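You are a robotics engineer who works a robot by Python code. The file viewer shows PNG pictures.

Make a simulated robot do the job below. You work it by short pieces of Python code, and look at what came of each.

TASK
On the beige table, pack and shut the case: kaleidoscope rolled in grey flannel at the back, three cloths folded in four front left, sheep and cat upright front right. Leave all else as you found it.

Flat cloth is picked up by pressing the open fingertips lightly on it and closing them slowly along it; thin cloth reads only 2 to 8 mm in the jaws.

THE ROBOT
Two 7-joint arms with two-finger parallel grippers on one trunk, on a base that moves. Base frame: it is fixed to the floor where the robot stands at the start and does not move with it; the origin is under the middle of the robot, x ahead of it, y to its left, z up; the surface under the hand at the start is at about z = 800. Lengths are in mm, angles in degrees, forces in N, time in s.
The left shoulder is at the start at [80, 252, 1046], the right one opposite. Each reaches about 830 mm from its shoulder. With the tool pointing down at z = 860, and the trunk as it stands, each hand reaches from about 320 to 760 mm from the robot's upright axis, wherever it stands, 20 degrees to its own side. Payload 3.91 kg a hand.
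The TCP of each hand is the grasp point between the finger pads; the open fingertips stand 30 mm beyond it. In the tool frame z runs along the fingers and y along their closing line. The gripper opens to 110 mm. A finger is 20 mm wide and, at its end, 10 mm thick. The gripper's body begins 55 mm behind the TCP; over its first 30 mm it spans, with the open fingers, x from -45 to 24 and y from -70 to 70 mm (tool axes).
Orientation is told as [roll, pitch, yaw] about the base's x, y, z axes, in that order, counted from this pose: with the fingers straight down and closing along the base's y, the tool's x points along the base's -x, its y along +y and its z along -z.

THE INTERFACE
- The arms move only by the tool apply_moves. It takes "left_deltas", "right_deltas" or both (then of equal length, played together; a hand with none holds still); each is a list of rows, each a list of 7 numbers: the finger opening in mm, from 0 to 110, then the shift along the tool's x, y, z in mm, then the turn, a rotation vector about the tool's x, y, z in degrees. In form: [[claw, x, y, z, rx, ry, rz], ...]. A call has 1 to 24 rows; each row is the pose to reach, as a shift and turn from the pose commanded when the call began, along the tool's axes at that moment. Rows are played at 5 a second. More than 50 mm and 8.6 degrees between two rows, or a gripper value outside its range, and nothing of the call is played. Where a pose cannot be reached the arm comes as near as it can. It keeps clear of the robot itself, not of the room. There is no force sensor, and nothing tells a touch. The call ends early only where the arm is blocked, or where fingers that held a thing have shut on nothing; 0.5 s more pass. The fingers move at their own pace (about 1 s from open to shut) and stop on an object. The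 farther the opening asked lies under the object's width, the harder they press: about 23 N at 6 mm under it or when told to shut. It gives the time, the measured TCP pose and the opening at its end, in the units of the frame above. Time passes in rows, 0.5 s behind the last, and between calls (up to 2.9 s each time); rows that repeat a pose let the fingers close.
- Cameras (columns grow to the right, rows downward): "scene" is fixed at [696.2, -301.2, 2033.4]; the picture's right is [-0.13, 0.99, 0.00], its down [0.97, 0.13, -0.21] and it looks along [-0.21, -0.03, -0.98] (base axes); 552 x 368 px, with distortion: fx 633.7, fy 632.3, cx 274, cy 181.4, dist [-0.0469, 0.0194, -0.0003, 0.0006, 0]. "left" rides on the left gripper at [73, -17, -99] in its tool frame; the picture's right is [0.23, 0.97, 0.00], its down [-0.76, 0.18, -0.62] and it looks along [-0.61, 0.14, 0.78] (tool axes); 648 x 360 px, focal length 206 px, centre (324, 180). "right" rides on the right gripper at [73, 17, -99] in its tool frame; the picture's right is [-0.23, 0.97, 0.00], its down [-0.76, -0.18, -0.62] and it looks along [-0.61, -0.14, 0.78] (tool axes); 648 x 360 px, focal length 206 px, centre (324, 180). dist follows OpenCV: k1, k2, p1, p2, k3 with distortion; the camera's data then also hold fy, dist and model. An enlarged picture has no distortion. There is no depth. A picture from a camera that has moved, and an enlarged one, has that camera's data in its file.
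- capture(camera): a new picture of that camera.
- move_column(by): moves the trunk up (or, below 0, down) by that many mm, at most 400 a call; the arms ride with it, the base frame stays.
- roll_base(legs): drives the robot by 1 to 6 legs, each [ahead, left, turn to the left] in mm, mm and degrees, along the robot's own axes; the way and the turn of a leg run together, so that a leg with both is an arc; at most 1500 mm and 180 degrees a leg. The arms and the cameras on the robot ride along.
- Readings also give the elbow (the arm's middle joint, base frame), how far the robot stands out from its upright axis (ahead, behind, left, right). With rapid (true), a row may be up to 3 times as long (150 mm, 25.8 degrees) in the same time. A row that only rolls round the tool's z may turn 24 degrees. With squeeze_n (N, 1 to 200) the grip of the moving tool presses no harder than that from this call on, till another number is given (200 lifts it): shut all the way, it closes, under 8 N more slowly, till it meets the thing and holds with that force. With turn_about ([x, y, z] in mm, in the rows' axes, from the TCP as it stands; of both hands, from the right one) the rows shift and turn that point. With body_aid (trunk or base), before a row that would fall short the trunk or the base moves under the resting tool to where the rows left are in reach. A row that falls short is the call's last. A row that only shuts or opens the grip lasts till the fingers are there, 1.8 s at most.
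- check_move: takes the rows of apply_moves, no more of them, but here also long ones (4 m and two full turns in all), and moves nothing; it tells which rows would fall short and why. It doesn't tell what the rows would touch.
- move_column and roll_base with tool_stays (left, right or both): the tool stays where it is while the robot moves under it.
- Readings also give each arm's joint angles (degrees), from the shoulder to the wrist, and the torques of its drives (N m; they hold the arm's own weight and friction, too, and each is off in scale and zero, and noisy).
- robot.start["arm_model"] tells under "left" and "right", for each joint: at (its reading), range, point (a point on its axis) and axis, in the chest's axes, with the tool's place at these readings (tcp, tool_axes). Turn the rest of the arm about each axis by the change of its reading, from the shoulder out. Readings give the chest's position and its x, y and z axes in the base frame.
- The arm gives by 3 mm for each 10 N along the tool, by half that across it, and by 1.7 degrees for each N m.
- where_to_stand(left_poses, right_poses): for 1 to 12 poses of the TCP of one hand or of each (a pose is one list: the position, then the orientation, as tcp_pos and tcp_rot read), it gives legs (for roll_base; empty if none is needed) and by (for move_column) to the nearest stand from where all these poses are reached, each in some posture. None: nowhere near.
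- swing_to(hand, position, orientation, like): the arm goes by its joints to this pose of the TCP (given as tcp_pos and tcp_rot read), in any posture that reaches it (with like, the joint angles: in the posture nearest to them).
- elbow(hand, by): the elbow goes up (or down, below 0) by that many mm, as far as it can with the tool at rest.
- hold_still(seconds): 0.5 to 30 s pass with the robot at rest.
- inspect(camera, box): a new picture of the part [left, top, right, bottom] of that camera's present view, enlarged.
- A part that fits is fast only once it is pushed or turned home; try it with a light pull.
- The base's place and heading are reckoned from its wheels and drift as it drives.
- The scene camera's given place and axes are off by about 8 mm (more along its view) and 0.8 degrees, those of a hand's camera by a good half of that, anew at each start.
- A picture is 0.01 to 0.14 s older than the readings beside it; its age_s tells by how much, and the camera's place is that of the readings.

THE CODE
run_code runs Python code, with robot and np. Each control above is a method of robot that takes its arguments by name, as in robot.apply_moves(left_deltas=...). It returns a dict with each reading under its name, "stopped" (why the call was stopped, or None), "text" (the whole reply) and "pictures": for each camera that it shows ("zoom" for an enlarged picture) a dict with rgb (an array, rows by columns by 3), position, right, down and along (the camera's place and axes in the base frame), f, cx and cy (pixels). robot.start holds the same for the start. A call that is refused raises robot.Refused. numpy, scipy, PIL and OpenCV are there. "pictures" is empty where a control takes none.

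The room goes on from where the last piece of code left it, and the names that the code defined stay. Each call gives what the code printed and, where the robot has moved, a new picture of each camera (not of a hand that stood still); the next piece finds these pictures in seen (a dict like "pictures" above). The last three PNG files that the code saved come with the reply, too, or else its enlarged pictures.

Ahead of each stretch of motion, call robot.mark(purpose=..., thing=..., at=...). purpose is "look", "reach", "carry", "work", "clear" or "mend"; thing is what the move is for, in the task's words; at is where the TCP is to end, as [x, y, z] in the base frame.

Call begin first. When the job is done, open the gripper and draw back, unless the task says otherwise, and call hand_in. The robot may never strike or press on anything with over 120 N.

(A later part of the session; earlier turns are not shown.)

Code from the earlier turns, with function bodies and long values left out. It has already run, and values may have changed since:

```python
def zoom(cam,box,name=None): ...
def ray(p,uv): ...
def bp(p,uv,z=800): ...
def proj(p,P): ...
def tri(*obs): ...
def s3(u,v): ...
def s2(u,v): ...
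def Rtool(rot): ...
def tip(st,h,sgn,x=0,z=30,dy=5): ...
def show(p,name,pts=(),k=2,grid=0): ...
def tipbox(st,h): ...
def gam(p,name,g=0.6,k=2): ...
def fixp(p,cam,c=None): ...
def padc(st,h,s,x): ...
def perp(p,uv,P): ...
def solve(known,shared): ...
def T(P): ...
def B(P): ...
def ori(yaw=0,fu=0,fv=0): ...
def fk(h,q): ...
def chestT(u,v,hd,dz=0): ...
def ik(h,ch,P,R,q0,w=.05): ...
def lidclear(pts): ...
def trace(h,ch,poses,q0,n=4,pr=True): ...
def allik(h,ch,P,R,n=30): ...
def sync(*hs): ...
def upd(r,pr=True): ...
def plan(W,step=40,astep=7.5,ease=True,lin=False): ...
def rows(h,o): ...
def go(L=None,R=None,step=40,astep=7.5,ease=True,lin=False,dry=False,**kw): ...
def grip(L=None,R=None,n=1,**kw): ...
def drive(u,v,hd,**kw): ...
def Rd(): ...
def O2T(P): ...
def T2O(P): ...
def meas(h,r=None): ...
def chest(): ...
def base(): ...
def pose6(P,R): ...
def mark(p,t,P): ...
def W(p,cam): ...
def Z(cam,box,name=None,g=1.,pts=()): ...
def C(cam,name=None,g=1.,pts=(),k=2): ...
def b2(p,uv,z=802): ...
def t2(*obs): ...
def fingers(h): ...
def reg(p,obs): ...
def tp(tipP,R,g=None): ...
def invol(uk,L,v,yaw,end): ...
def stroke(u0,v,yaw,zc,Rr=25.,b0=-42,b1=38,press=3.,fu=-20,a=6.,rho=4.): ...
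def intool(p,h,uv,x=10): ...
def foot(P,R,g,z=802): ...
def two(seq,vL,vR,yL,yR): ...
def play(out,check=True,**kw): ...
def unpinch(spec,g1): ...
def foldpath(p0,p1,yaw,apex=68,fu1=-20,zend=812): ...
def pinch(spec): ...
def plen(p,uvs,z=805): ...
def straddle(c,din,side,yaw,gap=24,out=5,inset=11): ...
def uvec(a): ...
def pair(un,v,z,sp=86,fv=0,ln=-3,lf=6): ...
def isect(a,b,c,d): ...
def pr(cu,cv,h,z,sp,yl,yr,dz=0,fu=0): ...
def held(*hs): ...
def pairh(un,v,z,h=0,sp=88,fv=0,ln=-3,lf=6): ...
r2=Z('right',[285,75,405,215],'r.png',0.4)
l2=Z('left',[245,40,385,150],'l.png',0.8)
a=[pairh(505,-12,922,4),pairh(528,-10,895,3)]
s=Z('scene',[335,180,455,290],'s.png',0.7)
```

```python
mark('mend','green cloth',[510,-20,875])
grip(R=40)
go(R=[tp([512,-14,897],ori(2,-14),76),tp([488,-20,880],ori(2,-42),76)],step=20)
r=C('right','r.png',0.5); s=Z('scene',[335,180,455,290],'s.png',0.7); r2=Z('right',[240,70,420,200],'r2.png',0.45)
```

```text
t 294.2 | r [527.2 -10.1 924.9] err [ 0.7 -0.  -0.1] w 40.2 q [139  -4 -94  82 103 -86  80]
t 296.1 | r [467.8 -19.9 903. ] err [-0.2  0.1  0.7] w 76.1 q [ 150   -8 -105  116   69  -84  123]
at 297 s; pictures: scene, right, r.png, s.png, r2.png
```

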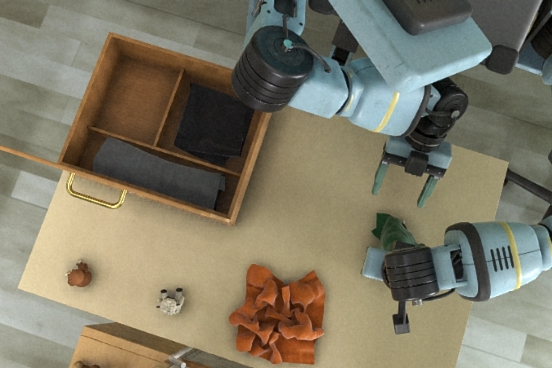

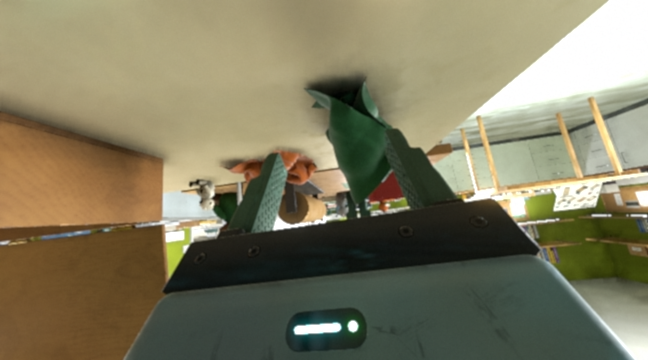

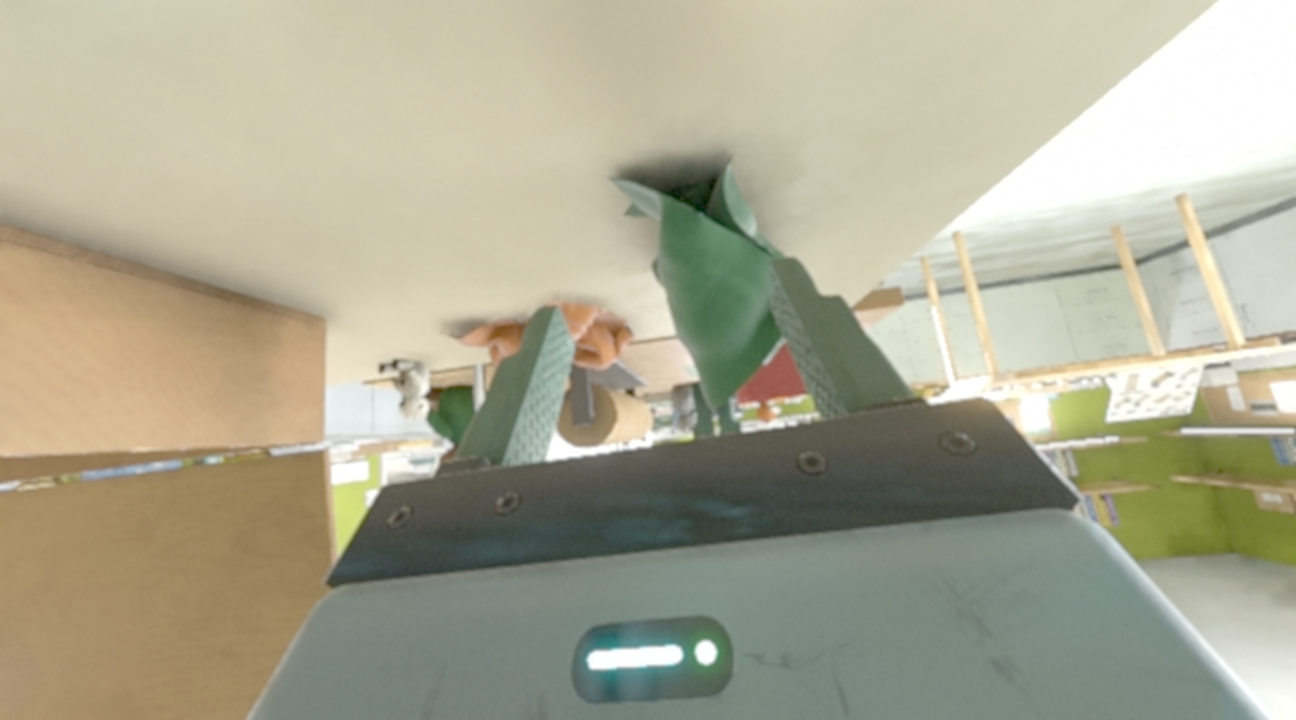

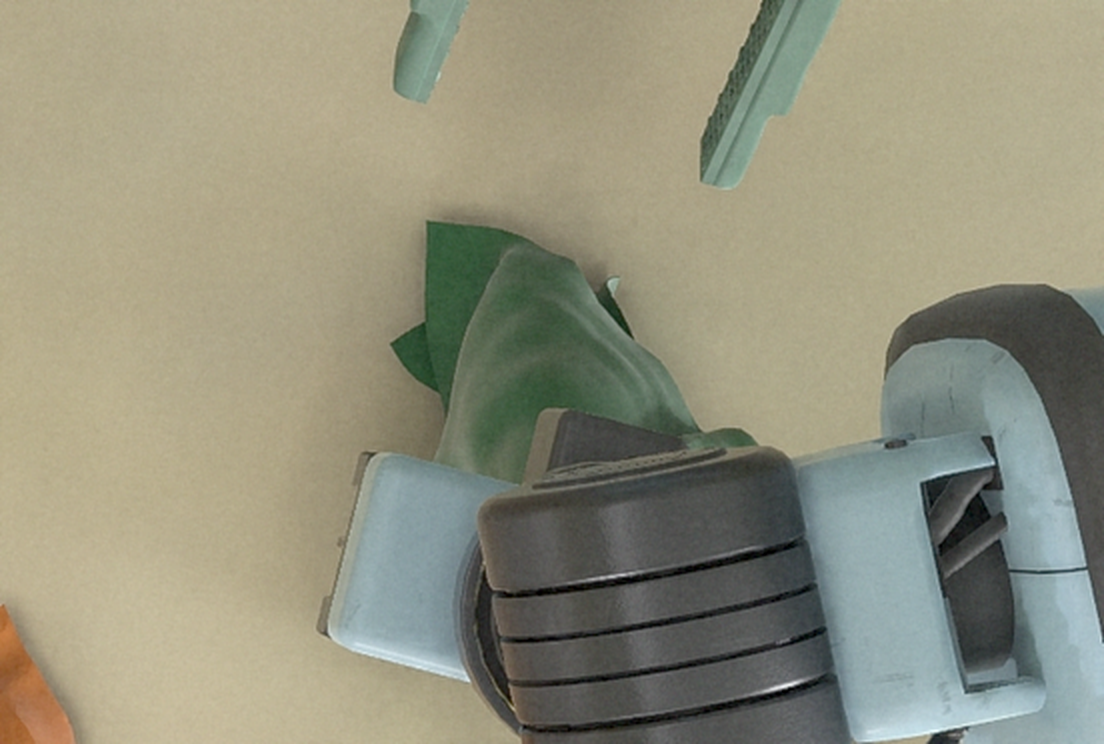

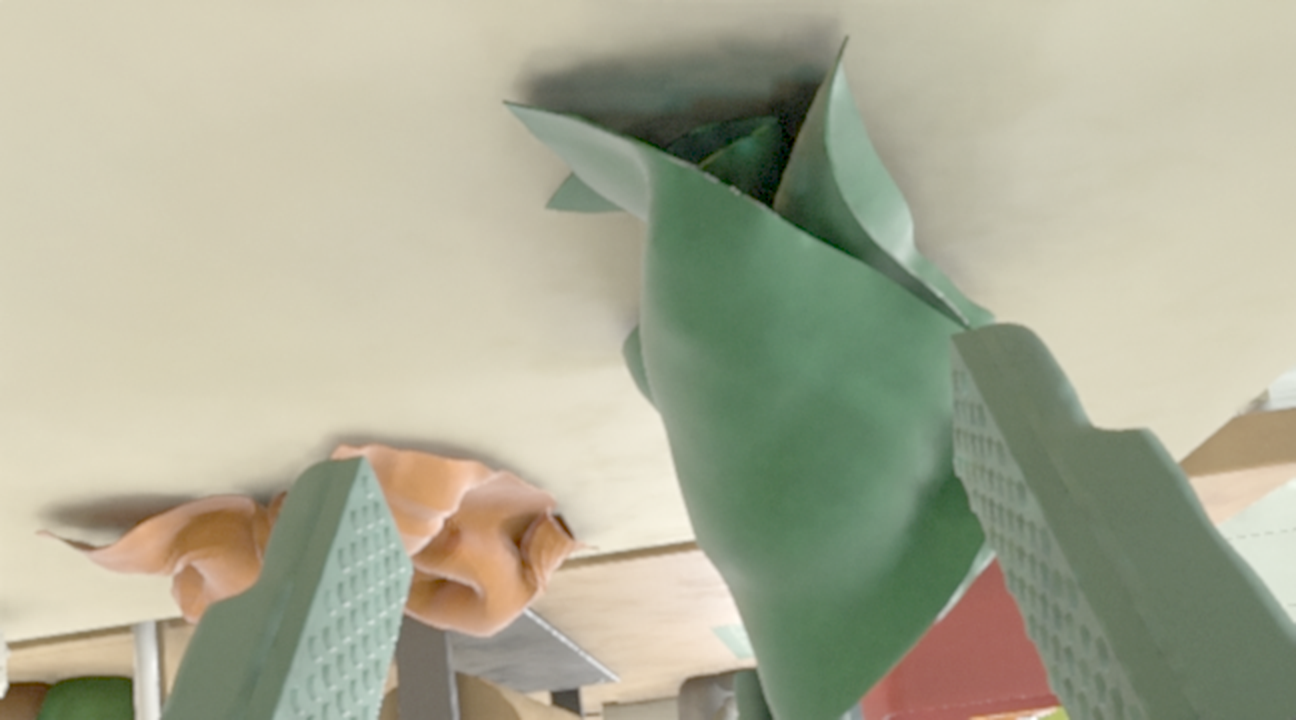

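```python
print('corner',t2((s,(427,221)),(r2,(505,102))))
print('edge',t2((s,(520,236)),(r2,(650,150))))
print('edge2',t2((s,(578,262)),(r2,(780,212))))
print('other',t2((s,(618,278)),(r2,(847,37))))
print('inner',t2((s,(390,343)),(r2,(546,208))))
print(b2(s,(428,330),803))
l=C('left','l.png',0.6)
```

```text
corner (array([512.4, -39.3, 807.4]), [0.4, 0.4])
edge (array([510.9, -15.4, 822.3]), [0.7, 0.7])
edge2 (array([515.3,   2.2, 834.6]), [0.9, 0.9])
other (array([511.4,  17.5, 809.1]), [0.2, 0.2])
inner (array([549.6, -39.5, 806.2]), [0.3, 0.3])
[542. -30. 803.]
at 297 s; pictures: l.png
```

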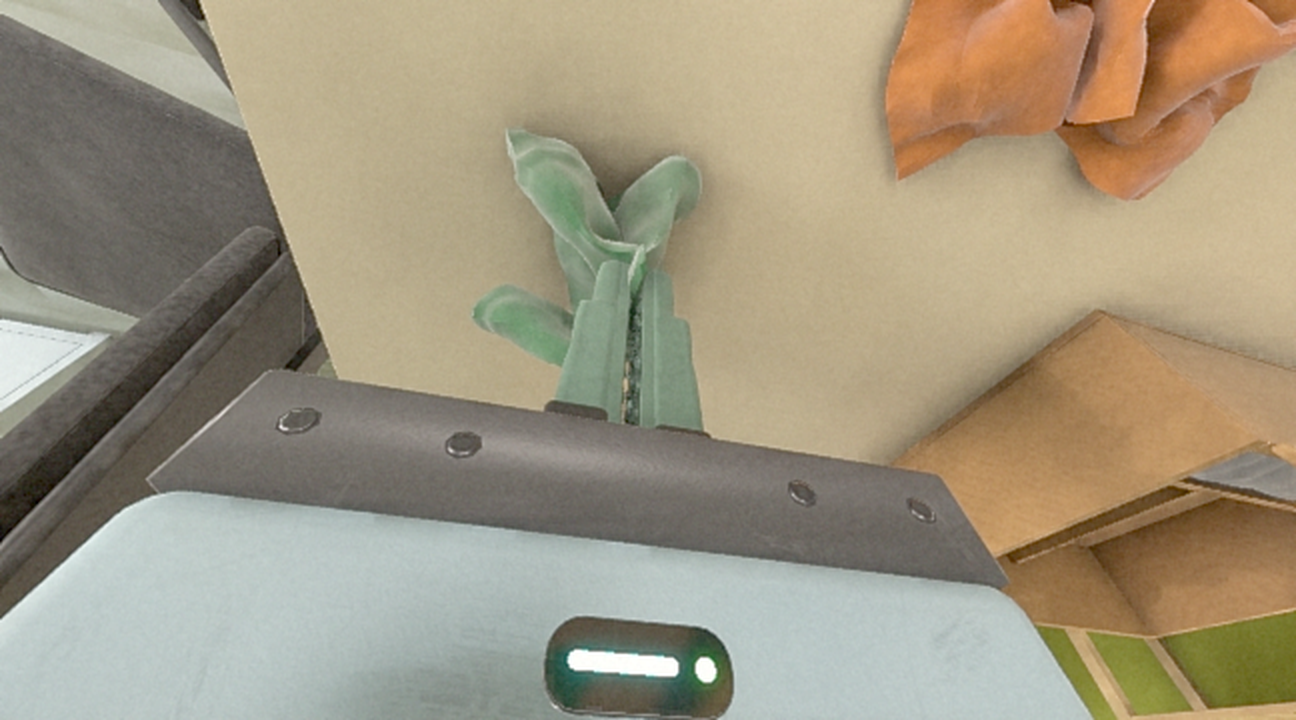

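```python
pr_=np.array([521,-20,801.2]); Rr=ori(0,-4)
mark('mend','green cloth',pr_+[0,0,30])
go(R=[tp([508,-20,868],ori(1,-18),33),tp(pr_+[-2,0,32],Rr,33),tp(pr_+[0,0,8],Rr),tp(pr_,Rr)],step=[20,20,14,6])
pinch({'right':[0,0,0]})
r=Z('right',[240,70,420,200],'r.png',0.45)
```

```text
t 299.3 | r [519.2 -18.9 834.5] err [0.3 1.1 3.4] w 33.2 q [ 133   -3 -103   88   96  -78   87]
t 306.8 | r [519.  -19.7 834.6] err [0.1 0.3 3.5] w 3.8 q [ 133   -2 -103   88   96  -77   87]
at 307 s; pictures: scene, right, r.png
```

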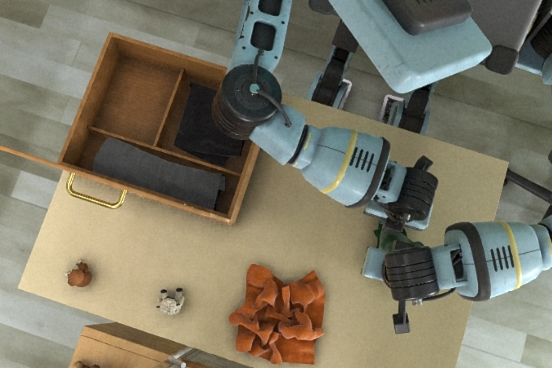

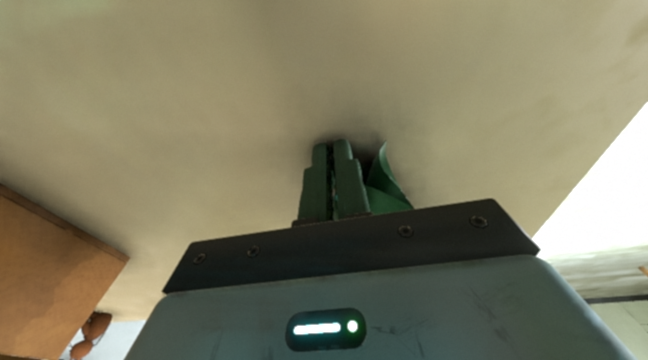

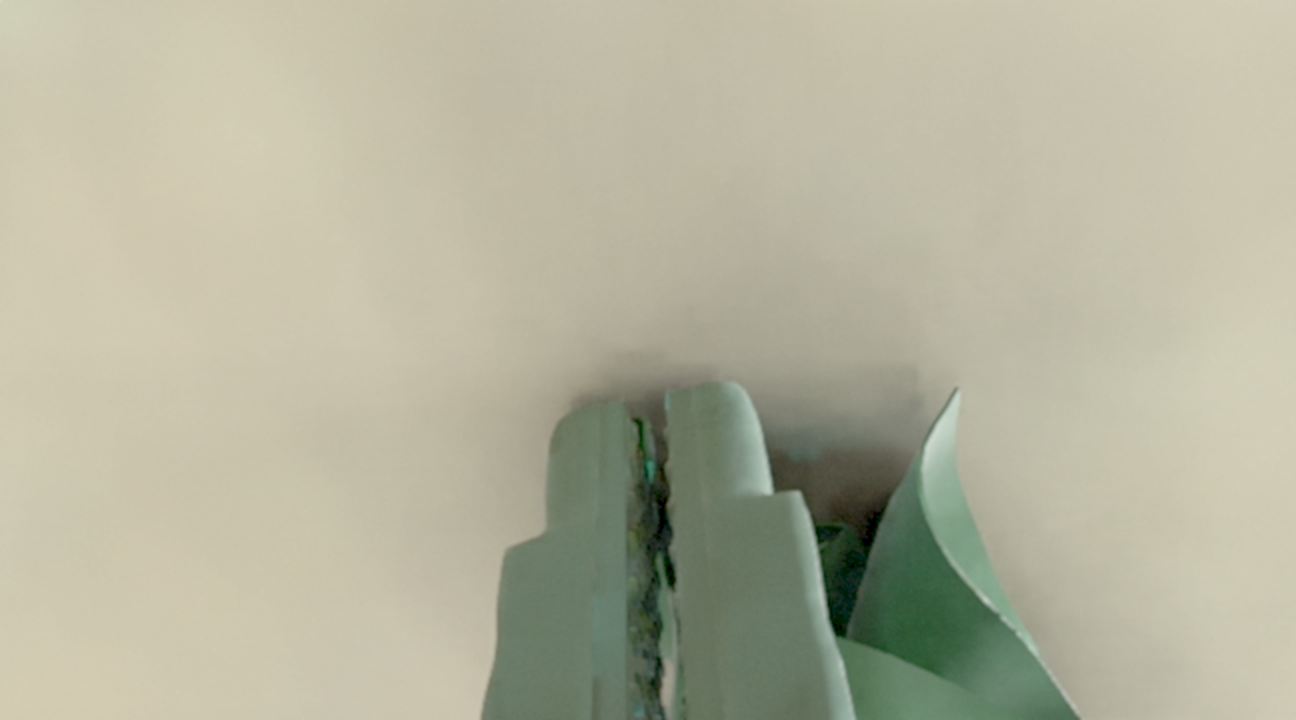

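```python
go(R=[tp([519,-24,820],Rr),tp([505,-95,850],ori(0))],L=[tp([617,-4,892],ori(-177,6)),tp([628,5,850],ori(-177,6))],step=[10,22])
r=C('right','r.png',0.5); s=Z('scene',[310,170,460,300],'s.png',0.7); l=C('left','l.png',0.6)
```

```text
t 308.6 | l [630.3   4.4 879.9] err [-0.9 -0.6  0.1] w 2.4 q [ 129   24  -92   81  100  -93 -118] | r [505.8 -94.3 881. ] err [0.8 0.7 1. ] w 3.5 q [138  11 -99 100 102 -81  85]
at 309 s; pictures: scene, right, left, r.png, s.png, l.png
```

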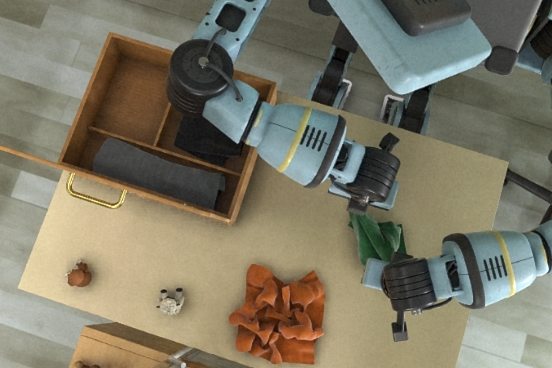

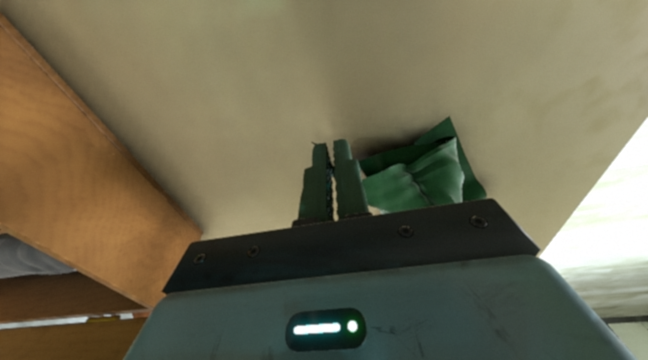

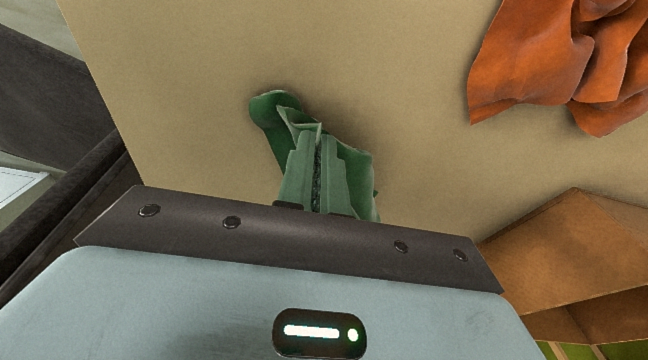

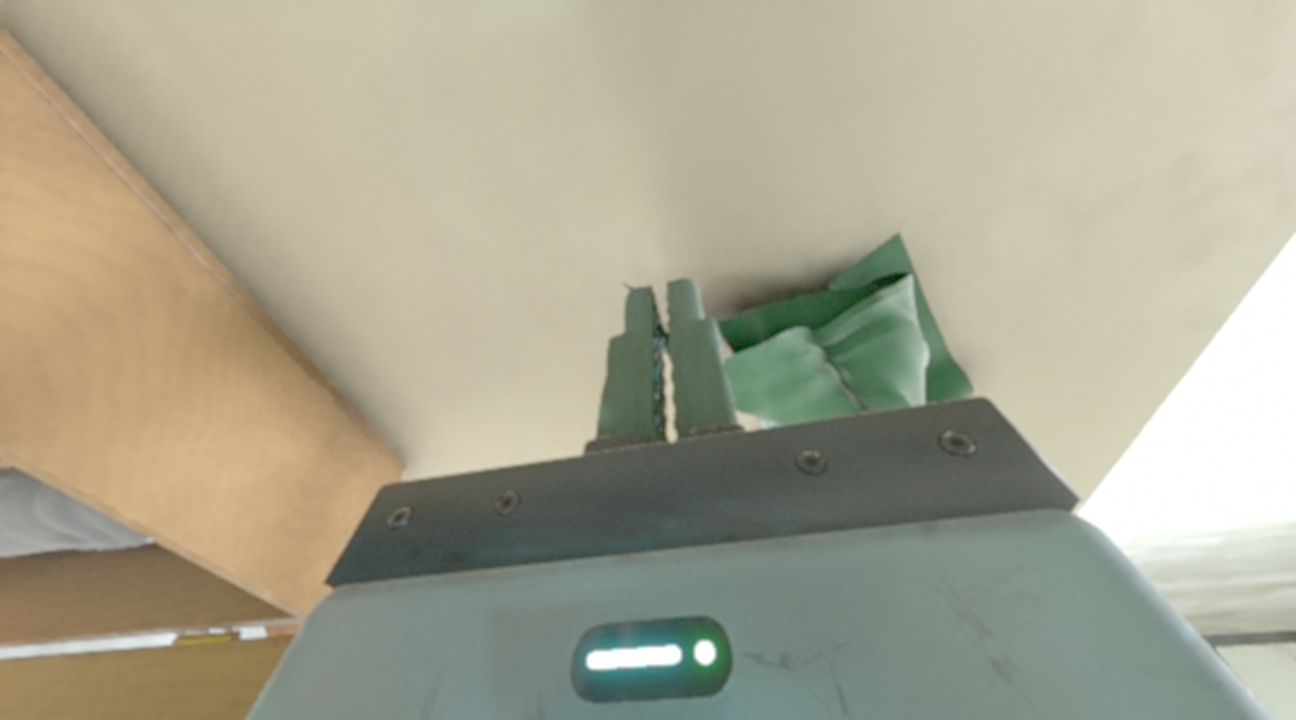

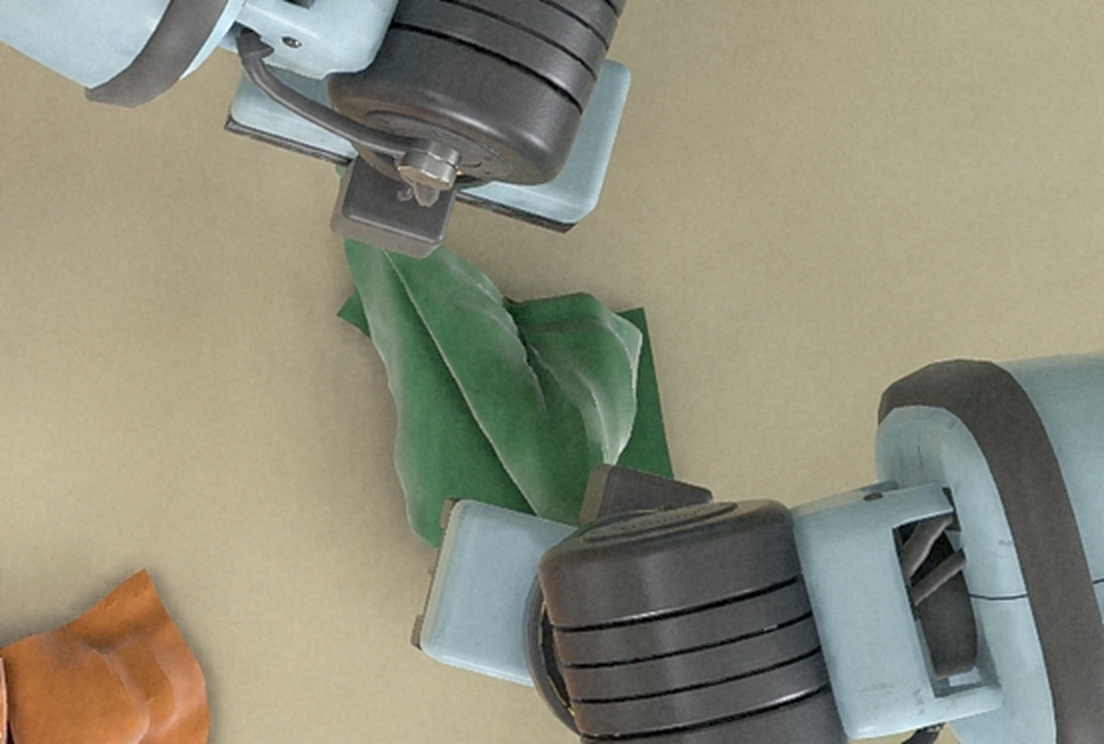

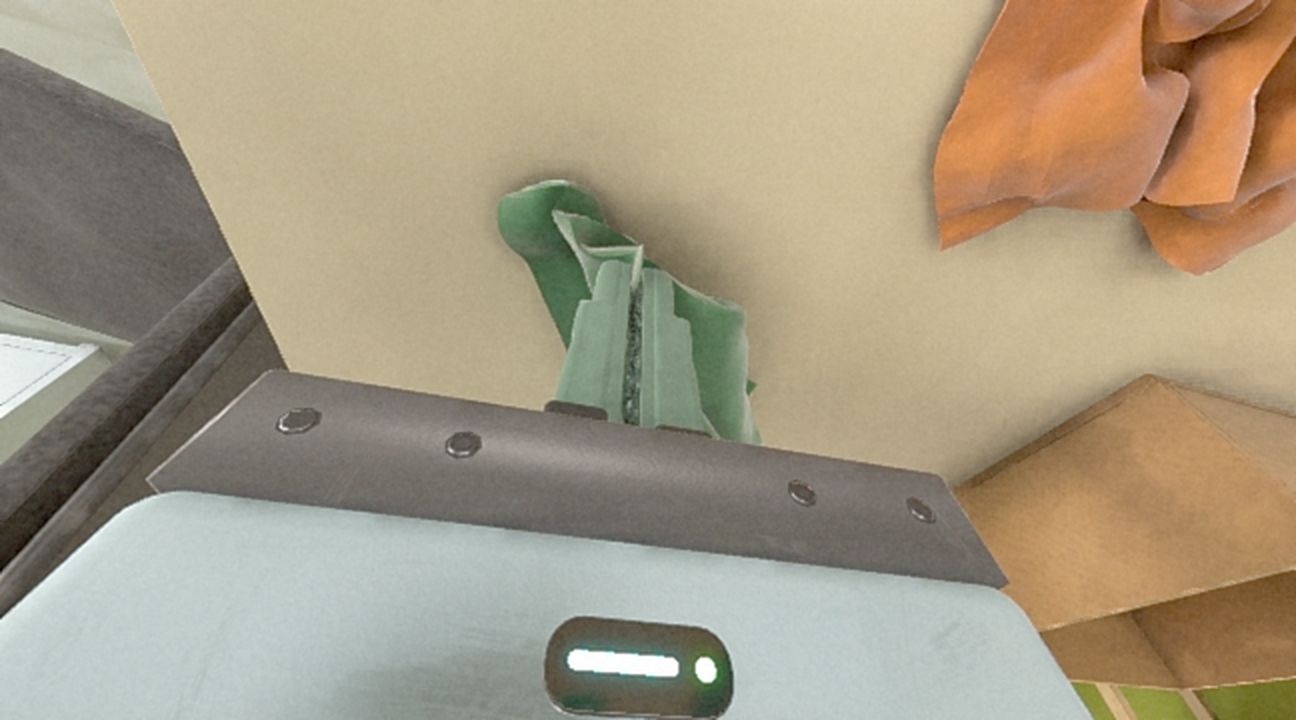

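```python
grip(L=30)
go(L=[tp([630,12,880],ori(-165,5),30),tp([610,50,895],ori(-95,2),34),tp([570,70,890],ori(-30,0),34)],R=[tp([500,-112,850],ori(0)),tp([488,-155,846],ori(0)),tp([478,-190,842],ori(0))],step=[25,25,25])
r=C('right','r.png',0.5); s=Z('scene',[290,170,460,300],'s.png',0.7); l=C('left','l.png',0.6)
```

```text
t 309.7 | l [630.9   4.6 880.1] err [-0.2 -0.4  0.3] w 30.5 q [ 129   24  -93   81  100  -94 -118]
t 314.3 | l [569.9  70.3 919.9] err [-0.1  0.3 -0.1] w 33.5 q [ 142   40 -102  105  104  -87   35] | r [ 478.1 -189.6  872. ] err [ 0.1  0.4 -0. ] w 1.9 q [ 138   28 -102  117   99  -80   85]
at 314 s; pictures: scene, right, left, r.png, s.png, l.png
```

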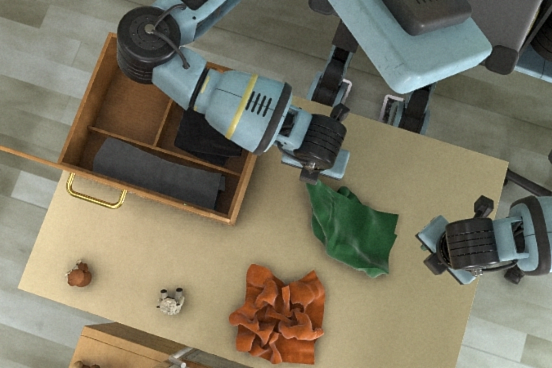

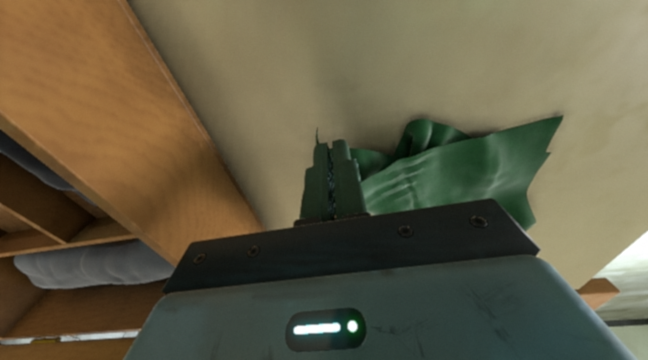

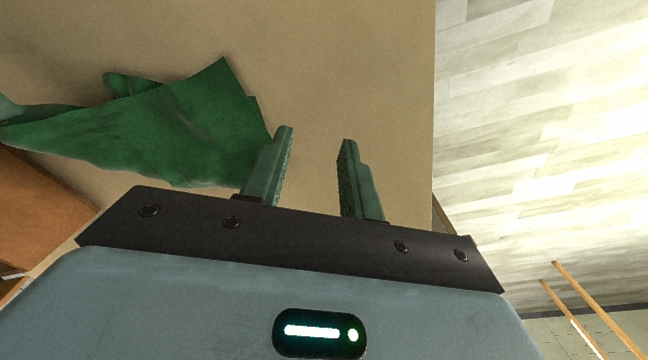

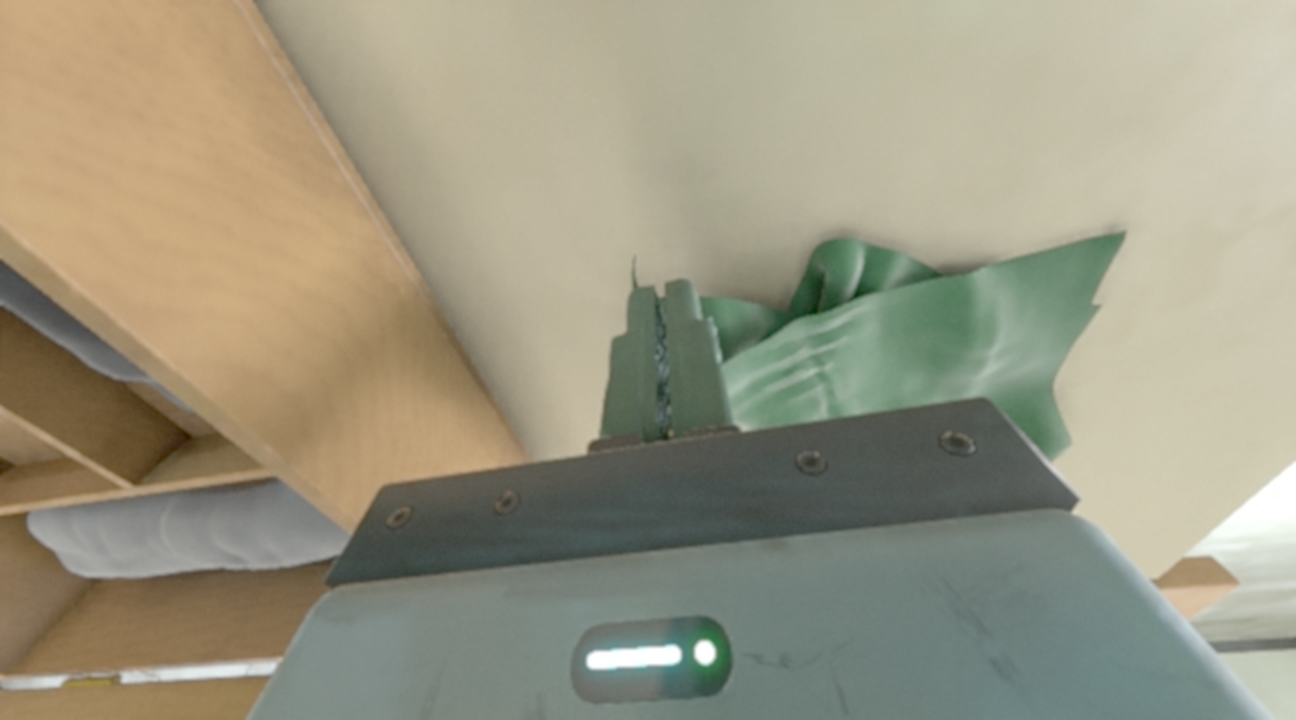

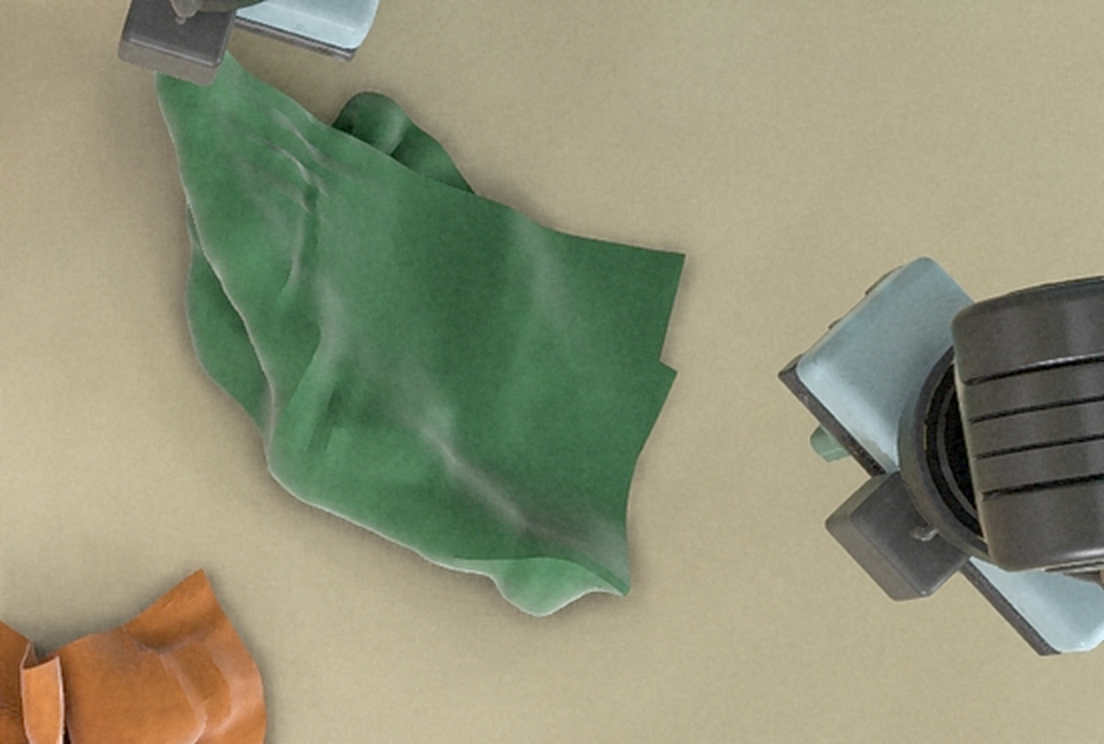

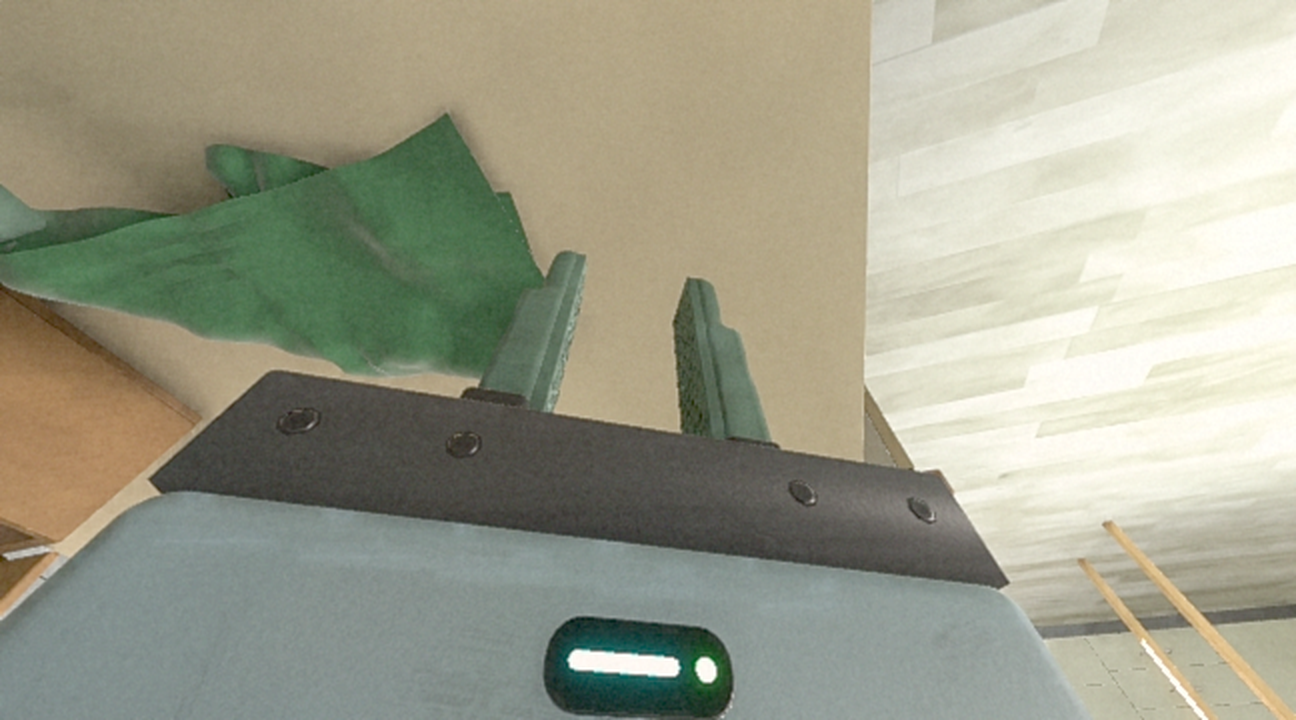

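```python
X=b2(l,(446,113),803); X2=b2(l,(380,155),804); print(X,X2,b2(s,(685,254),803),b2(s,(560,232),804),b2(s,(662,360),803))
e=X-X2; e[2]=0; e/=np.linalg.norm(e); ya=np.degrees(np.arctan2(e[1],e[0]))-90; n=np.array([e[1],-e[0],0]); print(e,ya)
pl=X-e*32+n*11; pl[2]=800.8; Rl=ori(ya)
mark('mend','green cloth',pl+[0,0,30])
go(L=[tp(pl+[10,15,45],ori(ya-8),44),tp(pl+[0,0,14],Rl,44)],step=[30,20])
fp=foot(pl,Rl,44); l=C('left','l.png',0.55,fp)
```

```text
[503.1  -0.6 803. ] [508.9 -40.7 804. ] [501.2   2.7 803. ] [507.5 -40.5 804. ] [539.    5.3 803. ]
[-0.1  1.   0. ] 8.209127019970268
t 316.0 | l [518.5 -30.9 845.1] err [-0.  -0.2  0.3] w 43.5 q [ 137   26 -107  110   98  -76   92]
at 316 s; pictures: scene, left, l.png
```

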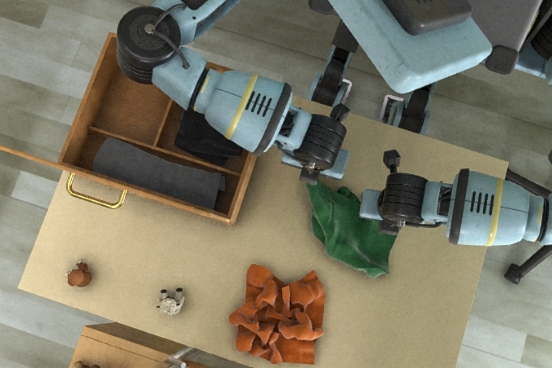

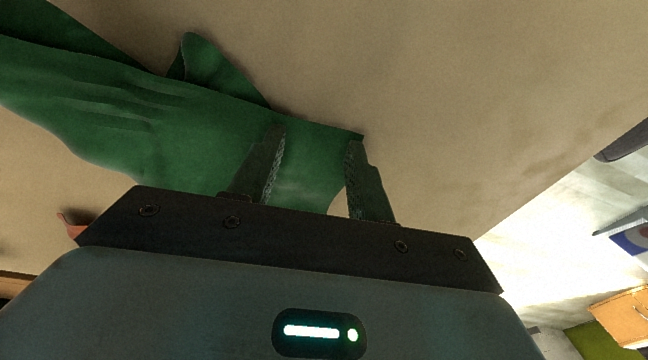

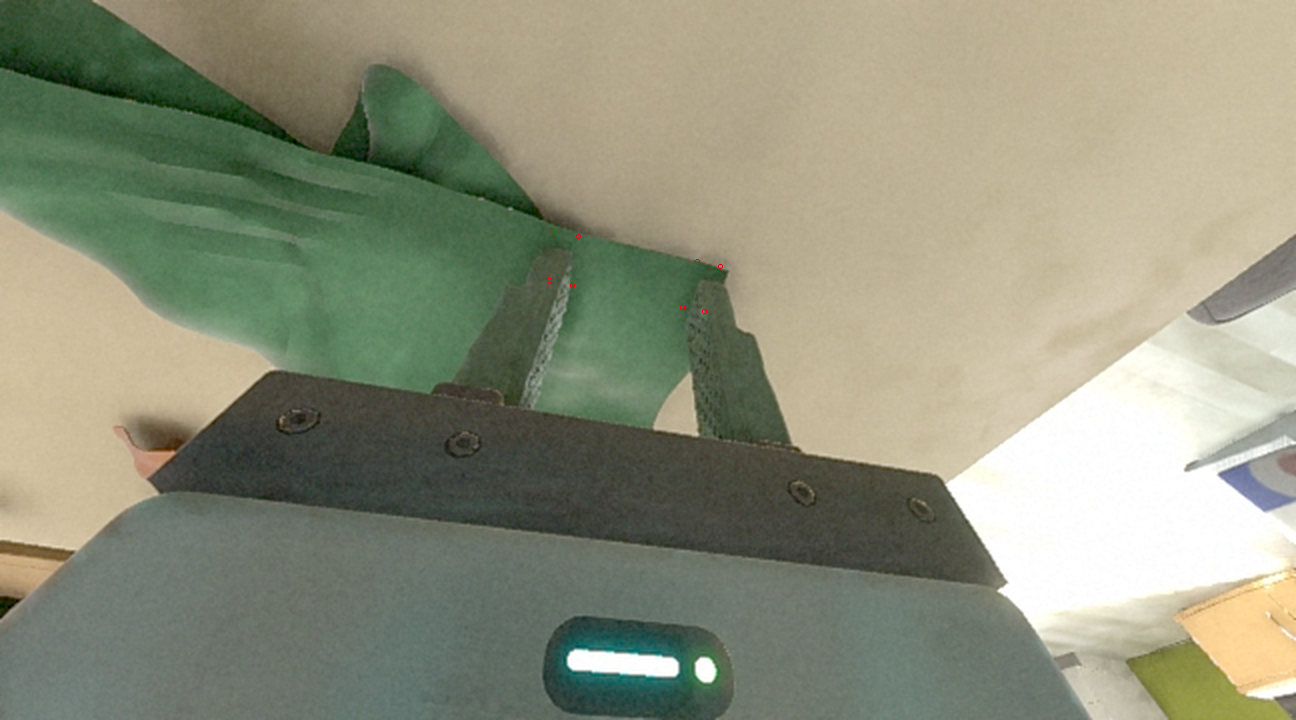

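```python
go(L=[tp(pl+[0,0,2.5],Rl),tp(pl,Rl)],R=[tp([478,-189,841],ori(0)),tp([478,-172,828],ori(0))],step=[6,12])
pinch({'left':[0,0,0]})
if held('left','right'):
    a=[pr(498,-100,76,842,150,-75,-76),pr(520,-70,82,910,165,-80,-82),pr(570,-20,88,1000,176,-88,-88),pr(615,10,90,1050,178,-90,-90)]
    go(L=[x[0] for x in a],R=[x[1] for x in a],step=[16,28,35,35])
r=C('right','r.png',0.5); s=Z('scene',[300,200,500,368],'s.png',0.7); l=C('left','l.png',0.6)
```

```text
t 317.4 | l [518.7 -31.  833.2] err [ 0.2 -0.3  2.4] w 43.5 q [ 138   26 -108  110   98  -74   92] | r [ 477.1 -171.6  858.3] err [-0.9  0.4  0.3] w 1.9 q [ 137   24 -102  116   98  -79   87]
t 321.5 | l [518.5 -31.5 834. ] err [-0.  -0.9  3.2] w 2.7 q [ 138   26 -108  110   98  -75   92]
t 324.4 | l [ 614.9   96.8 1082. ] err [-0.1 -2.2  2. ] w 2.4 q [ 155   34  -97   81  115 -104   50] | r [ 612.3  -75.5 1080.4] err [-2.7  3.5  0.4] w 3.8 q [ 150   -4  -90   51  113 -104   56]
at 325 s; pictures: scene, right, left, r.png, s.png, l.png
```

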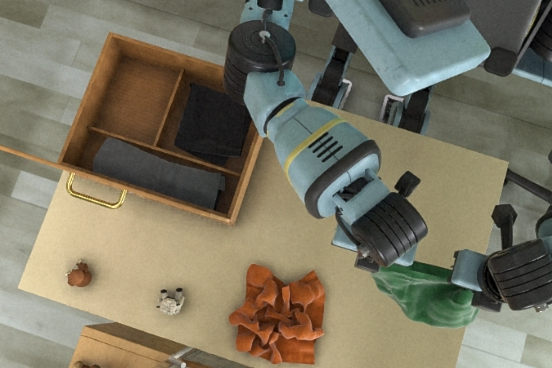

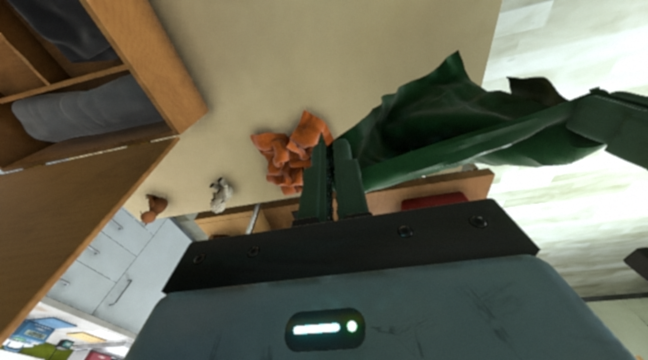

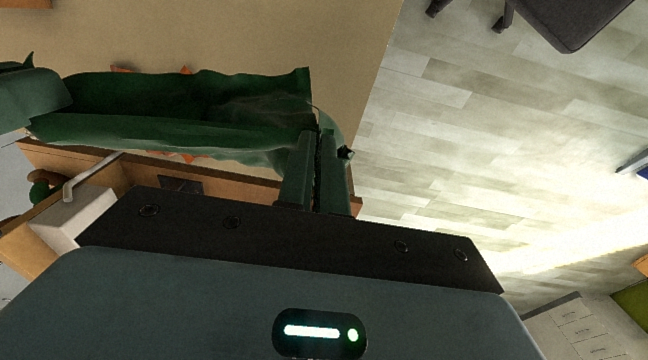

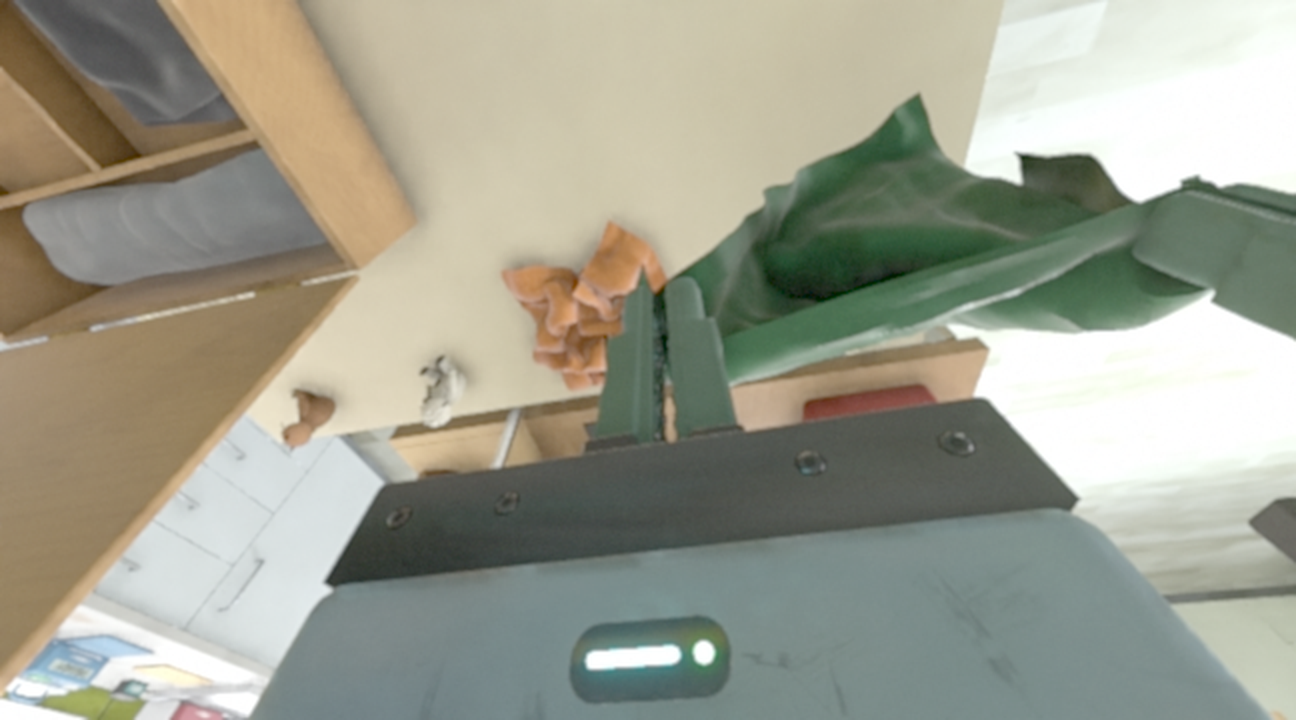

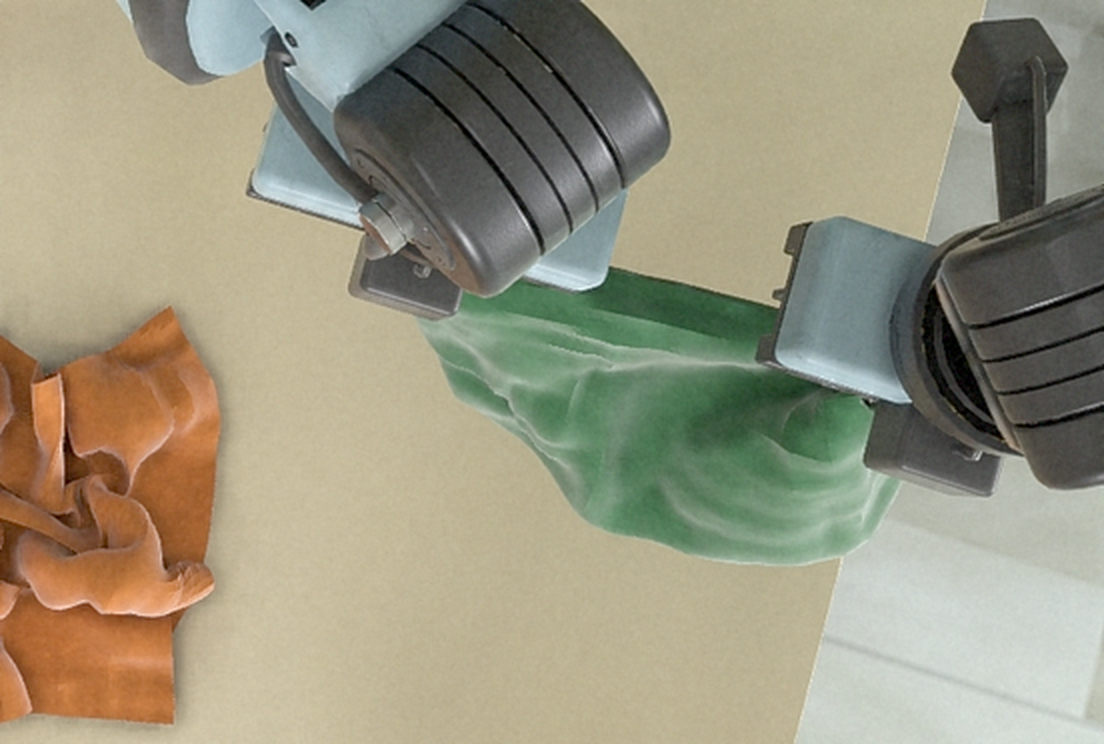

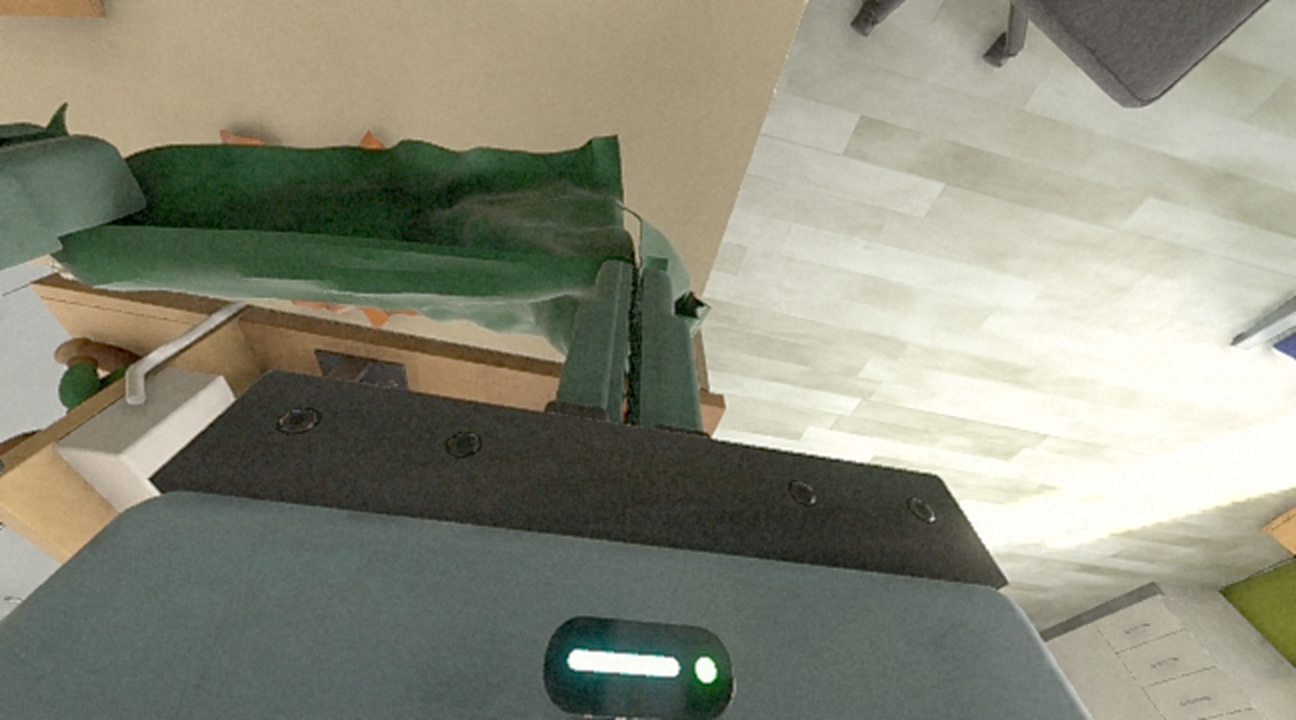

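```python
a=[pr(612,10,90,1050,166,-90,-90)]
go(L=[x[0] for x in a],R=[x[1] for x in a],step=10)
l=Z('left',[0,30,160,170],'l.png',0.45); r=Z('right',[280,30,500,210],'r.png',0.4); s=Z('scene',[350,240,490,340],'s.png',0.7)
```

```text
t 326.1 | l [ 611.9   92.1 1081.9] err [-0.1 -0.9  1.9] w 2.4 q [ 155   34  -97   81  115 -104   51] | r [ 611.   -71.4 1080.7] err [-1.   1.6  0.7] w 2.2 q [ 150   -5  -90   50  113 -104   56]
at 327 s; pictures: scene, right, left, l.png, r.png, s.png
```

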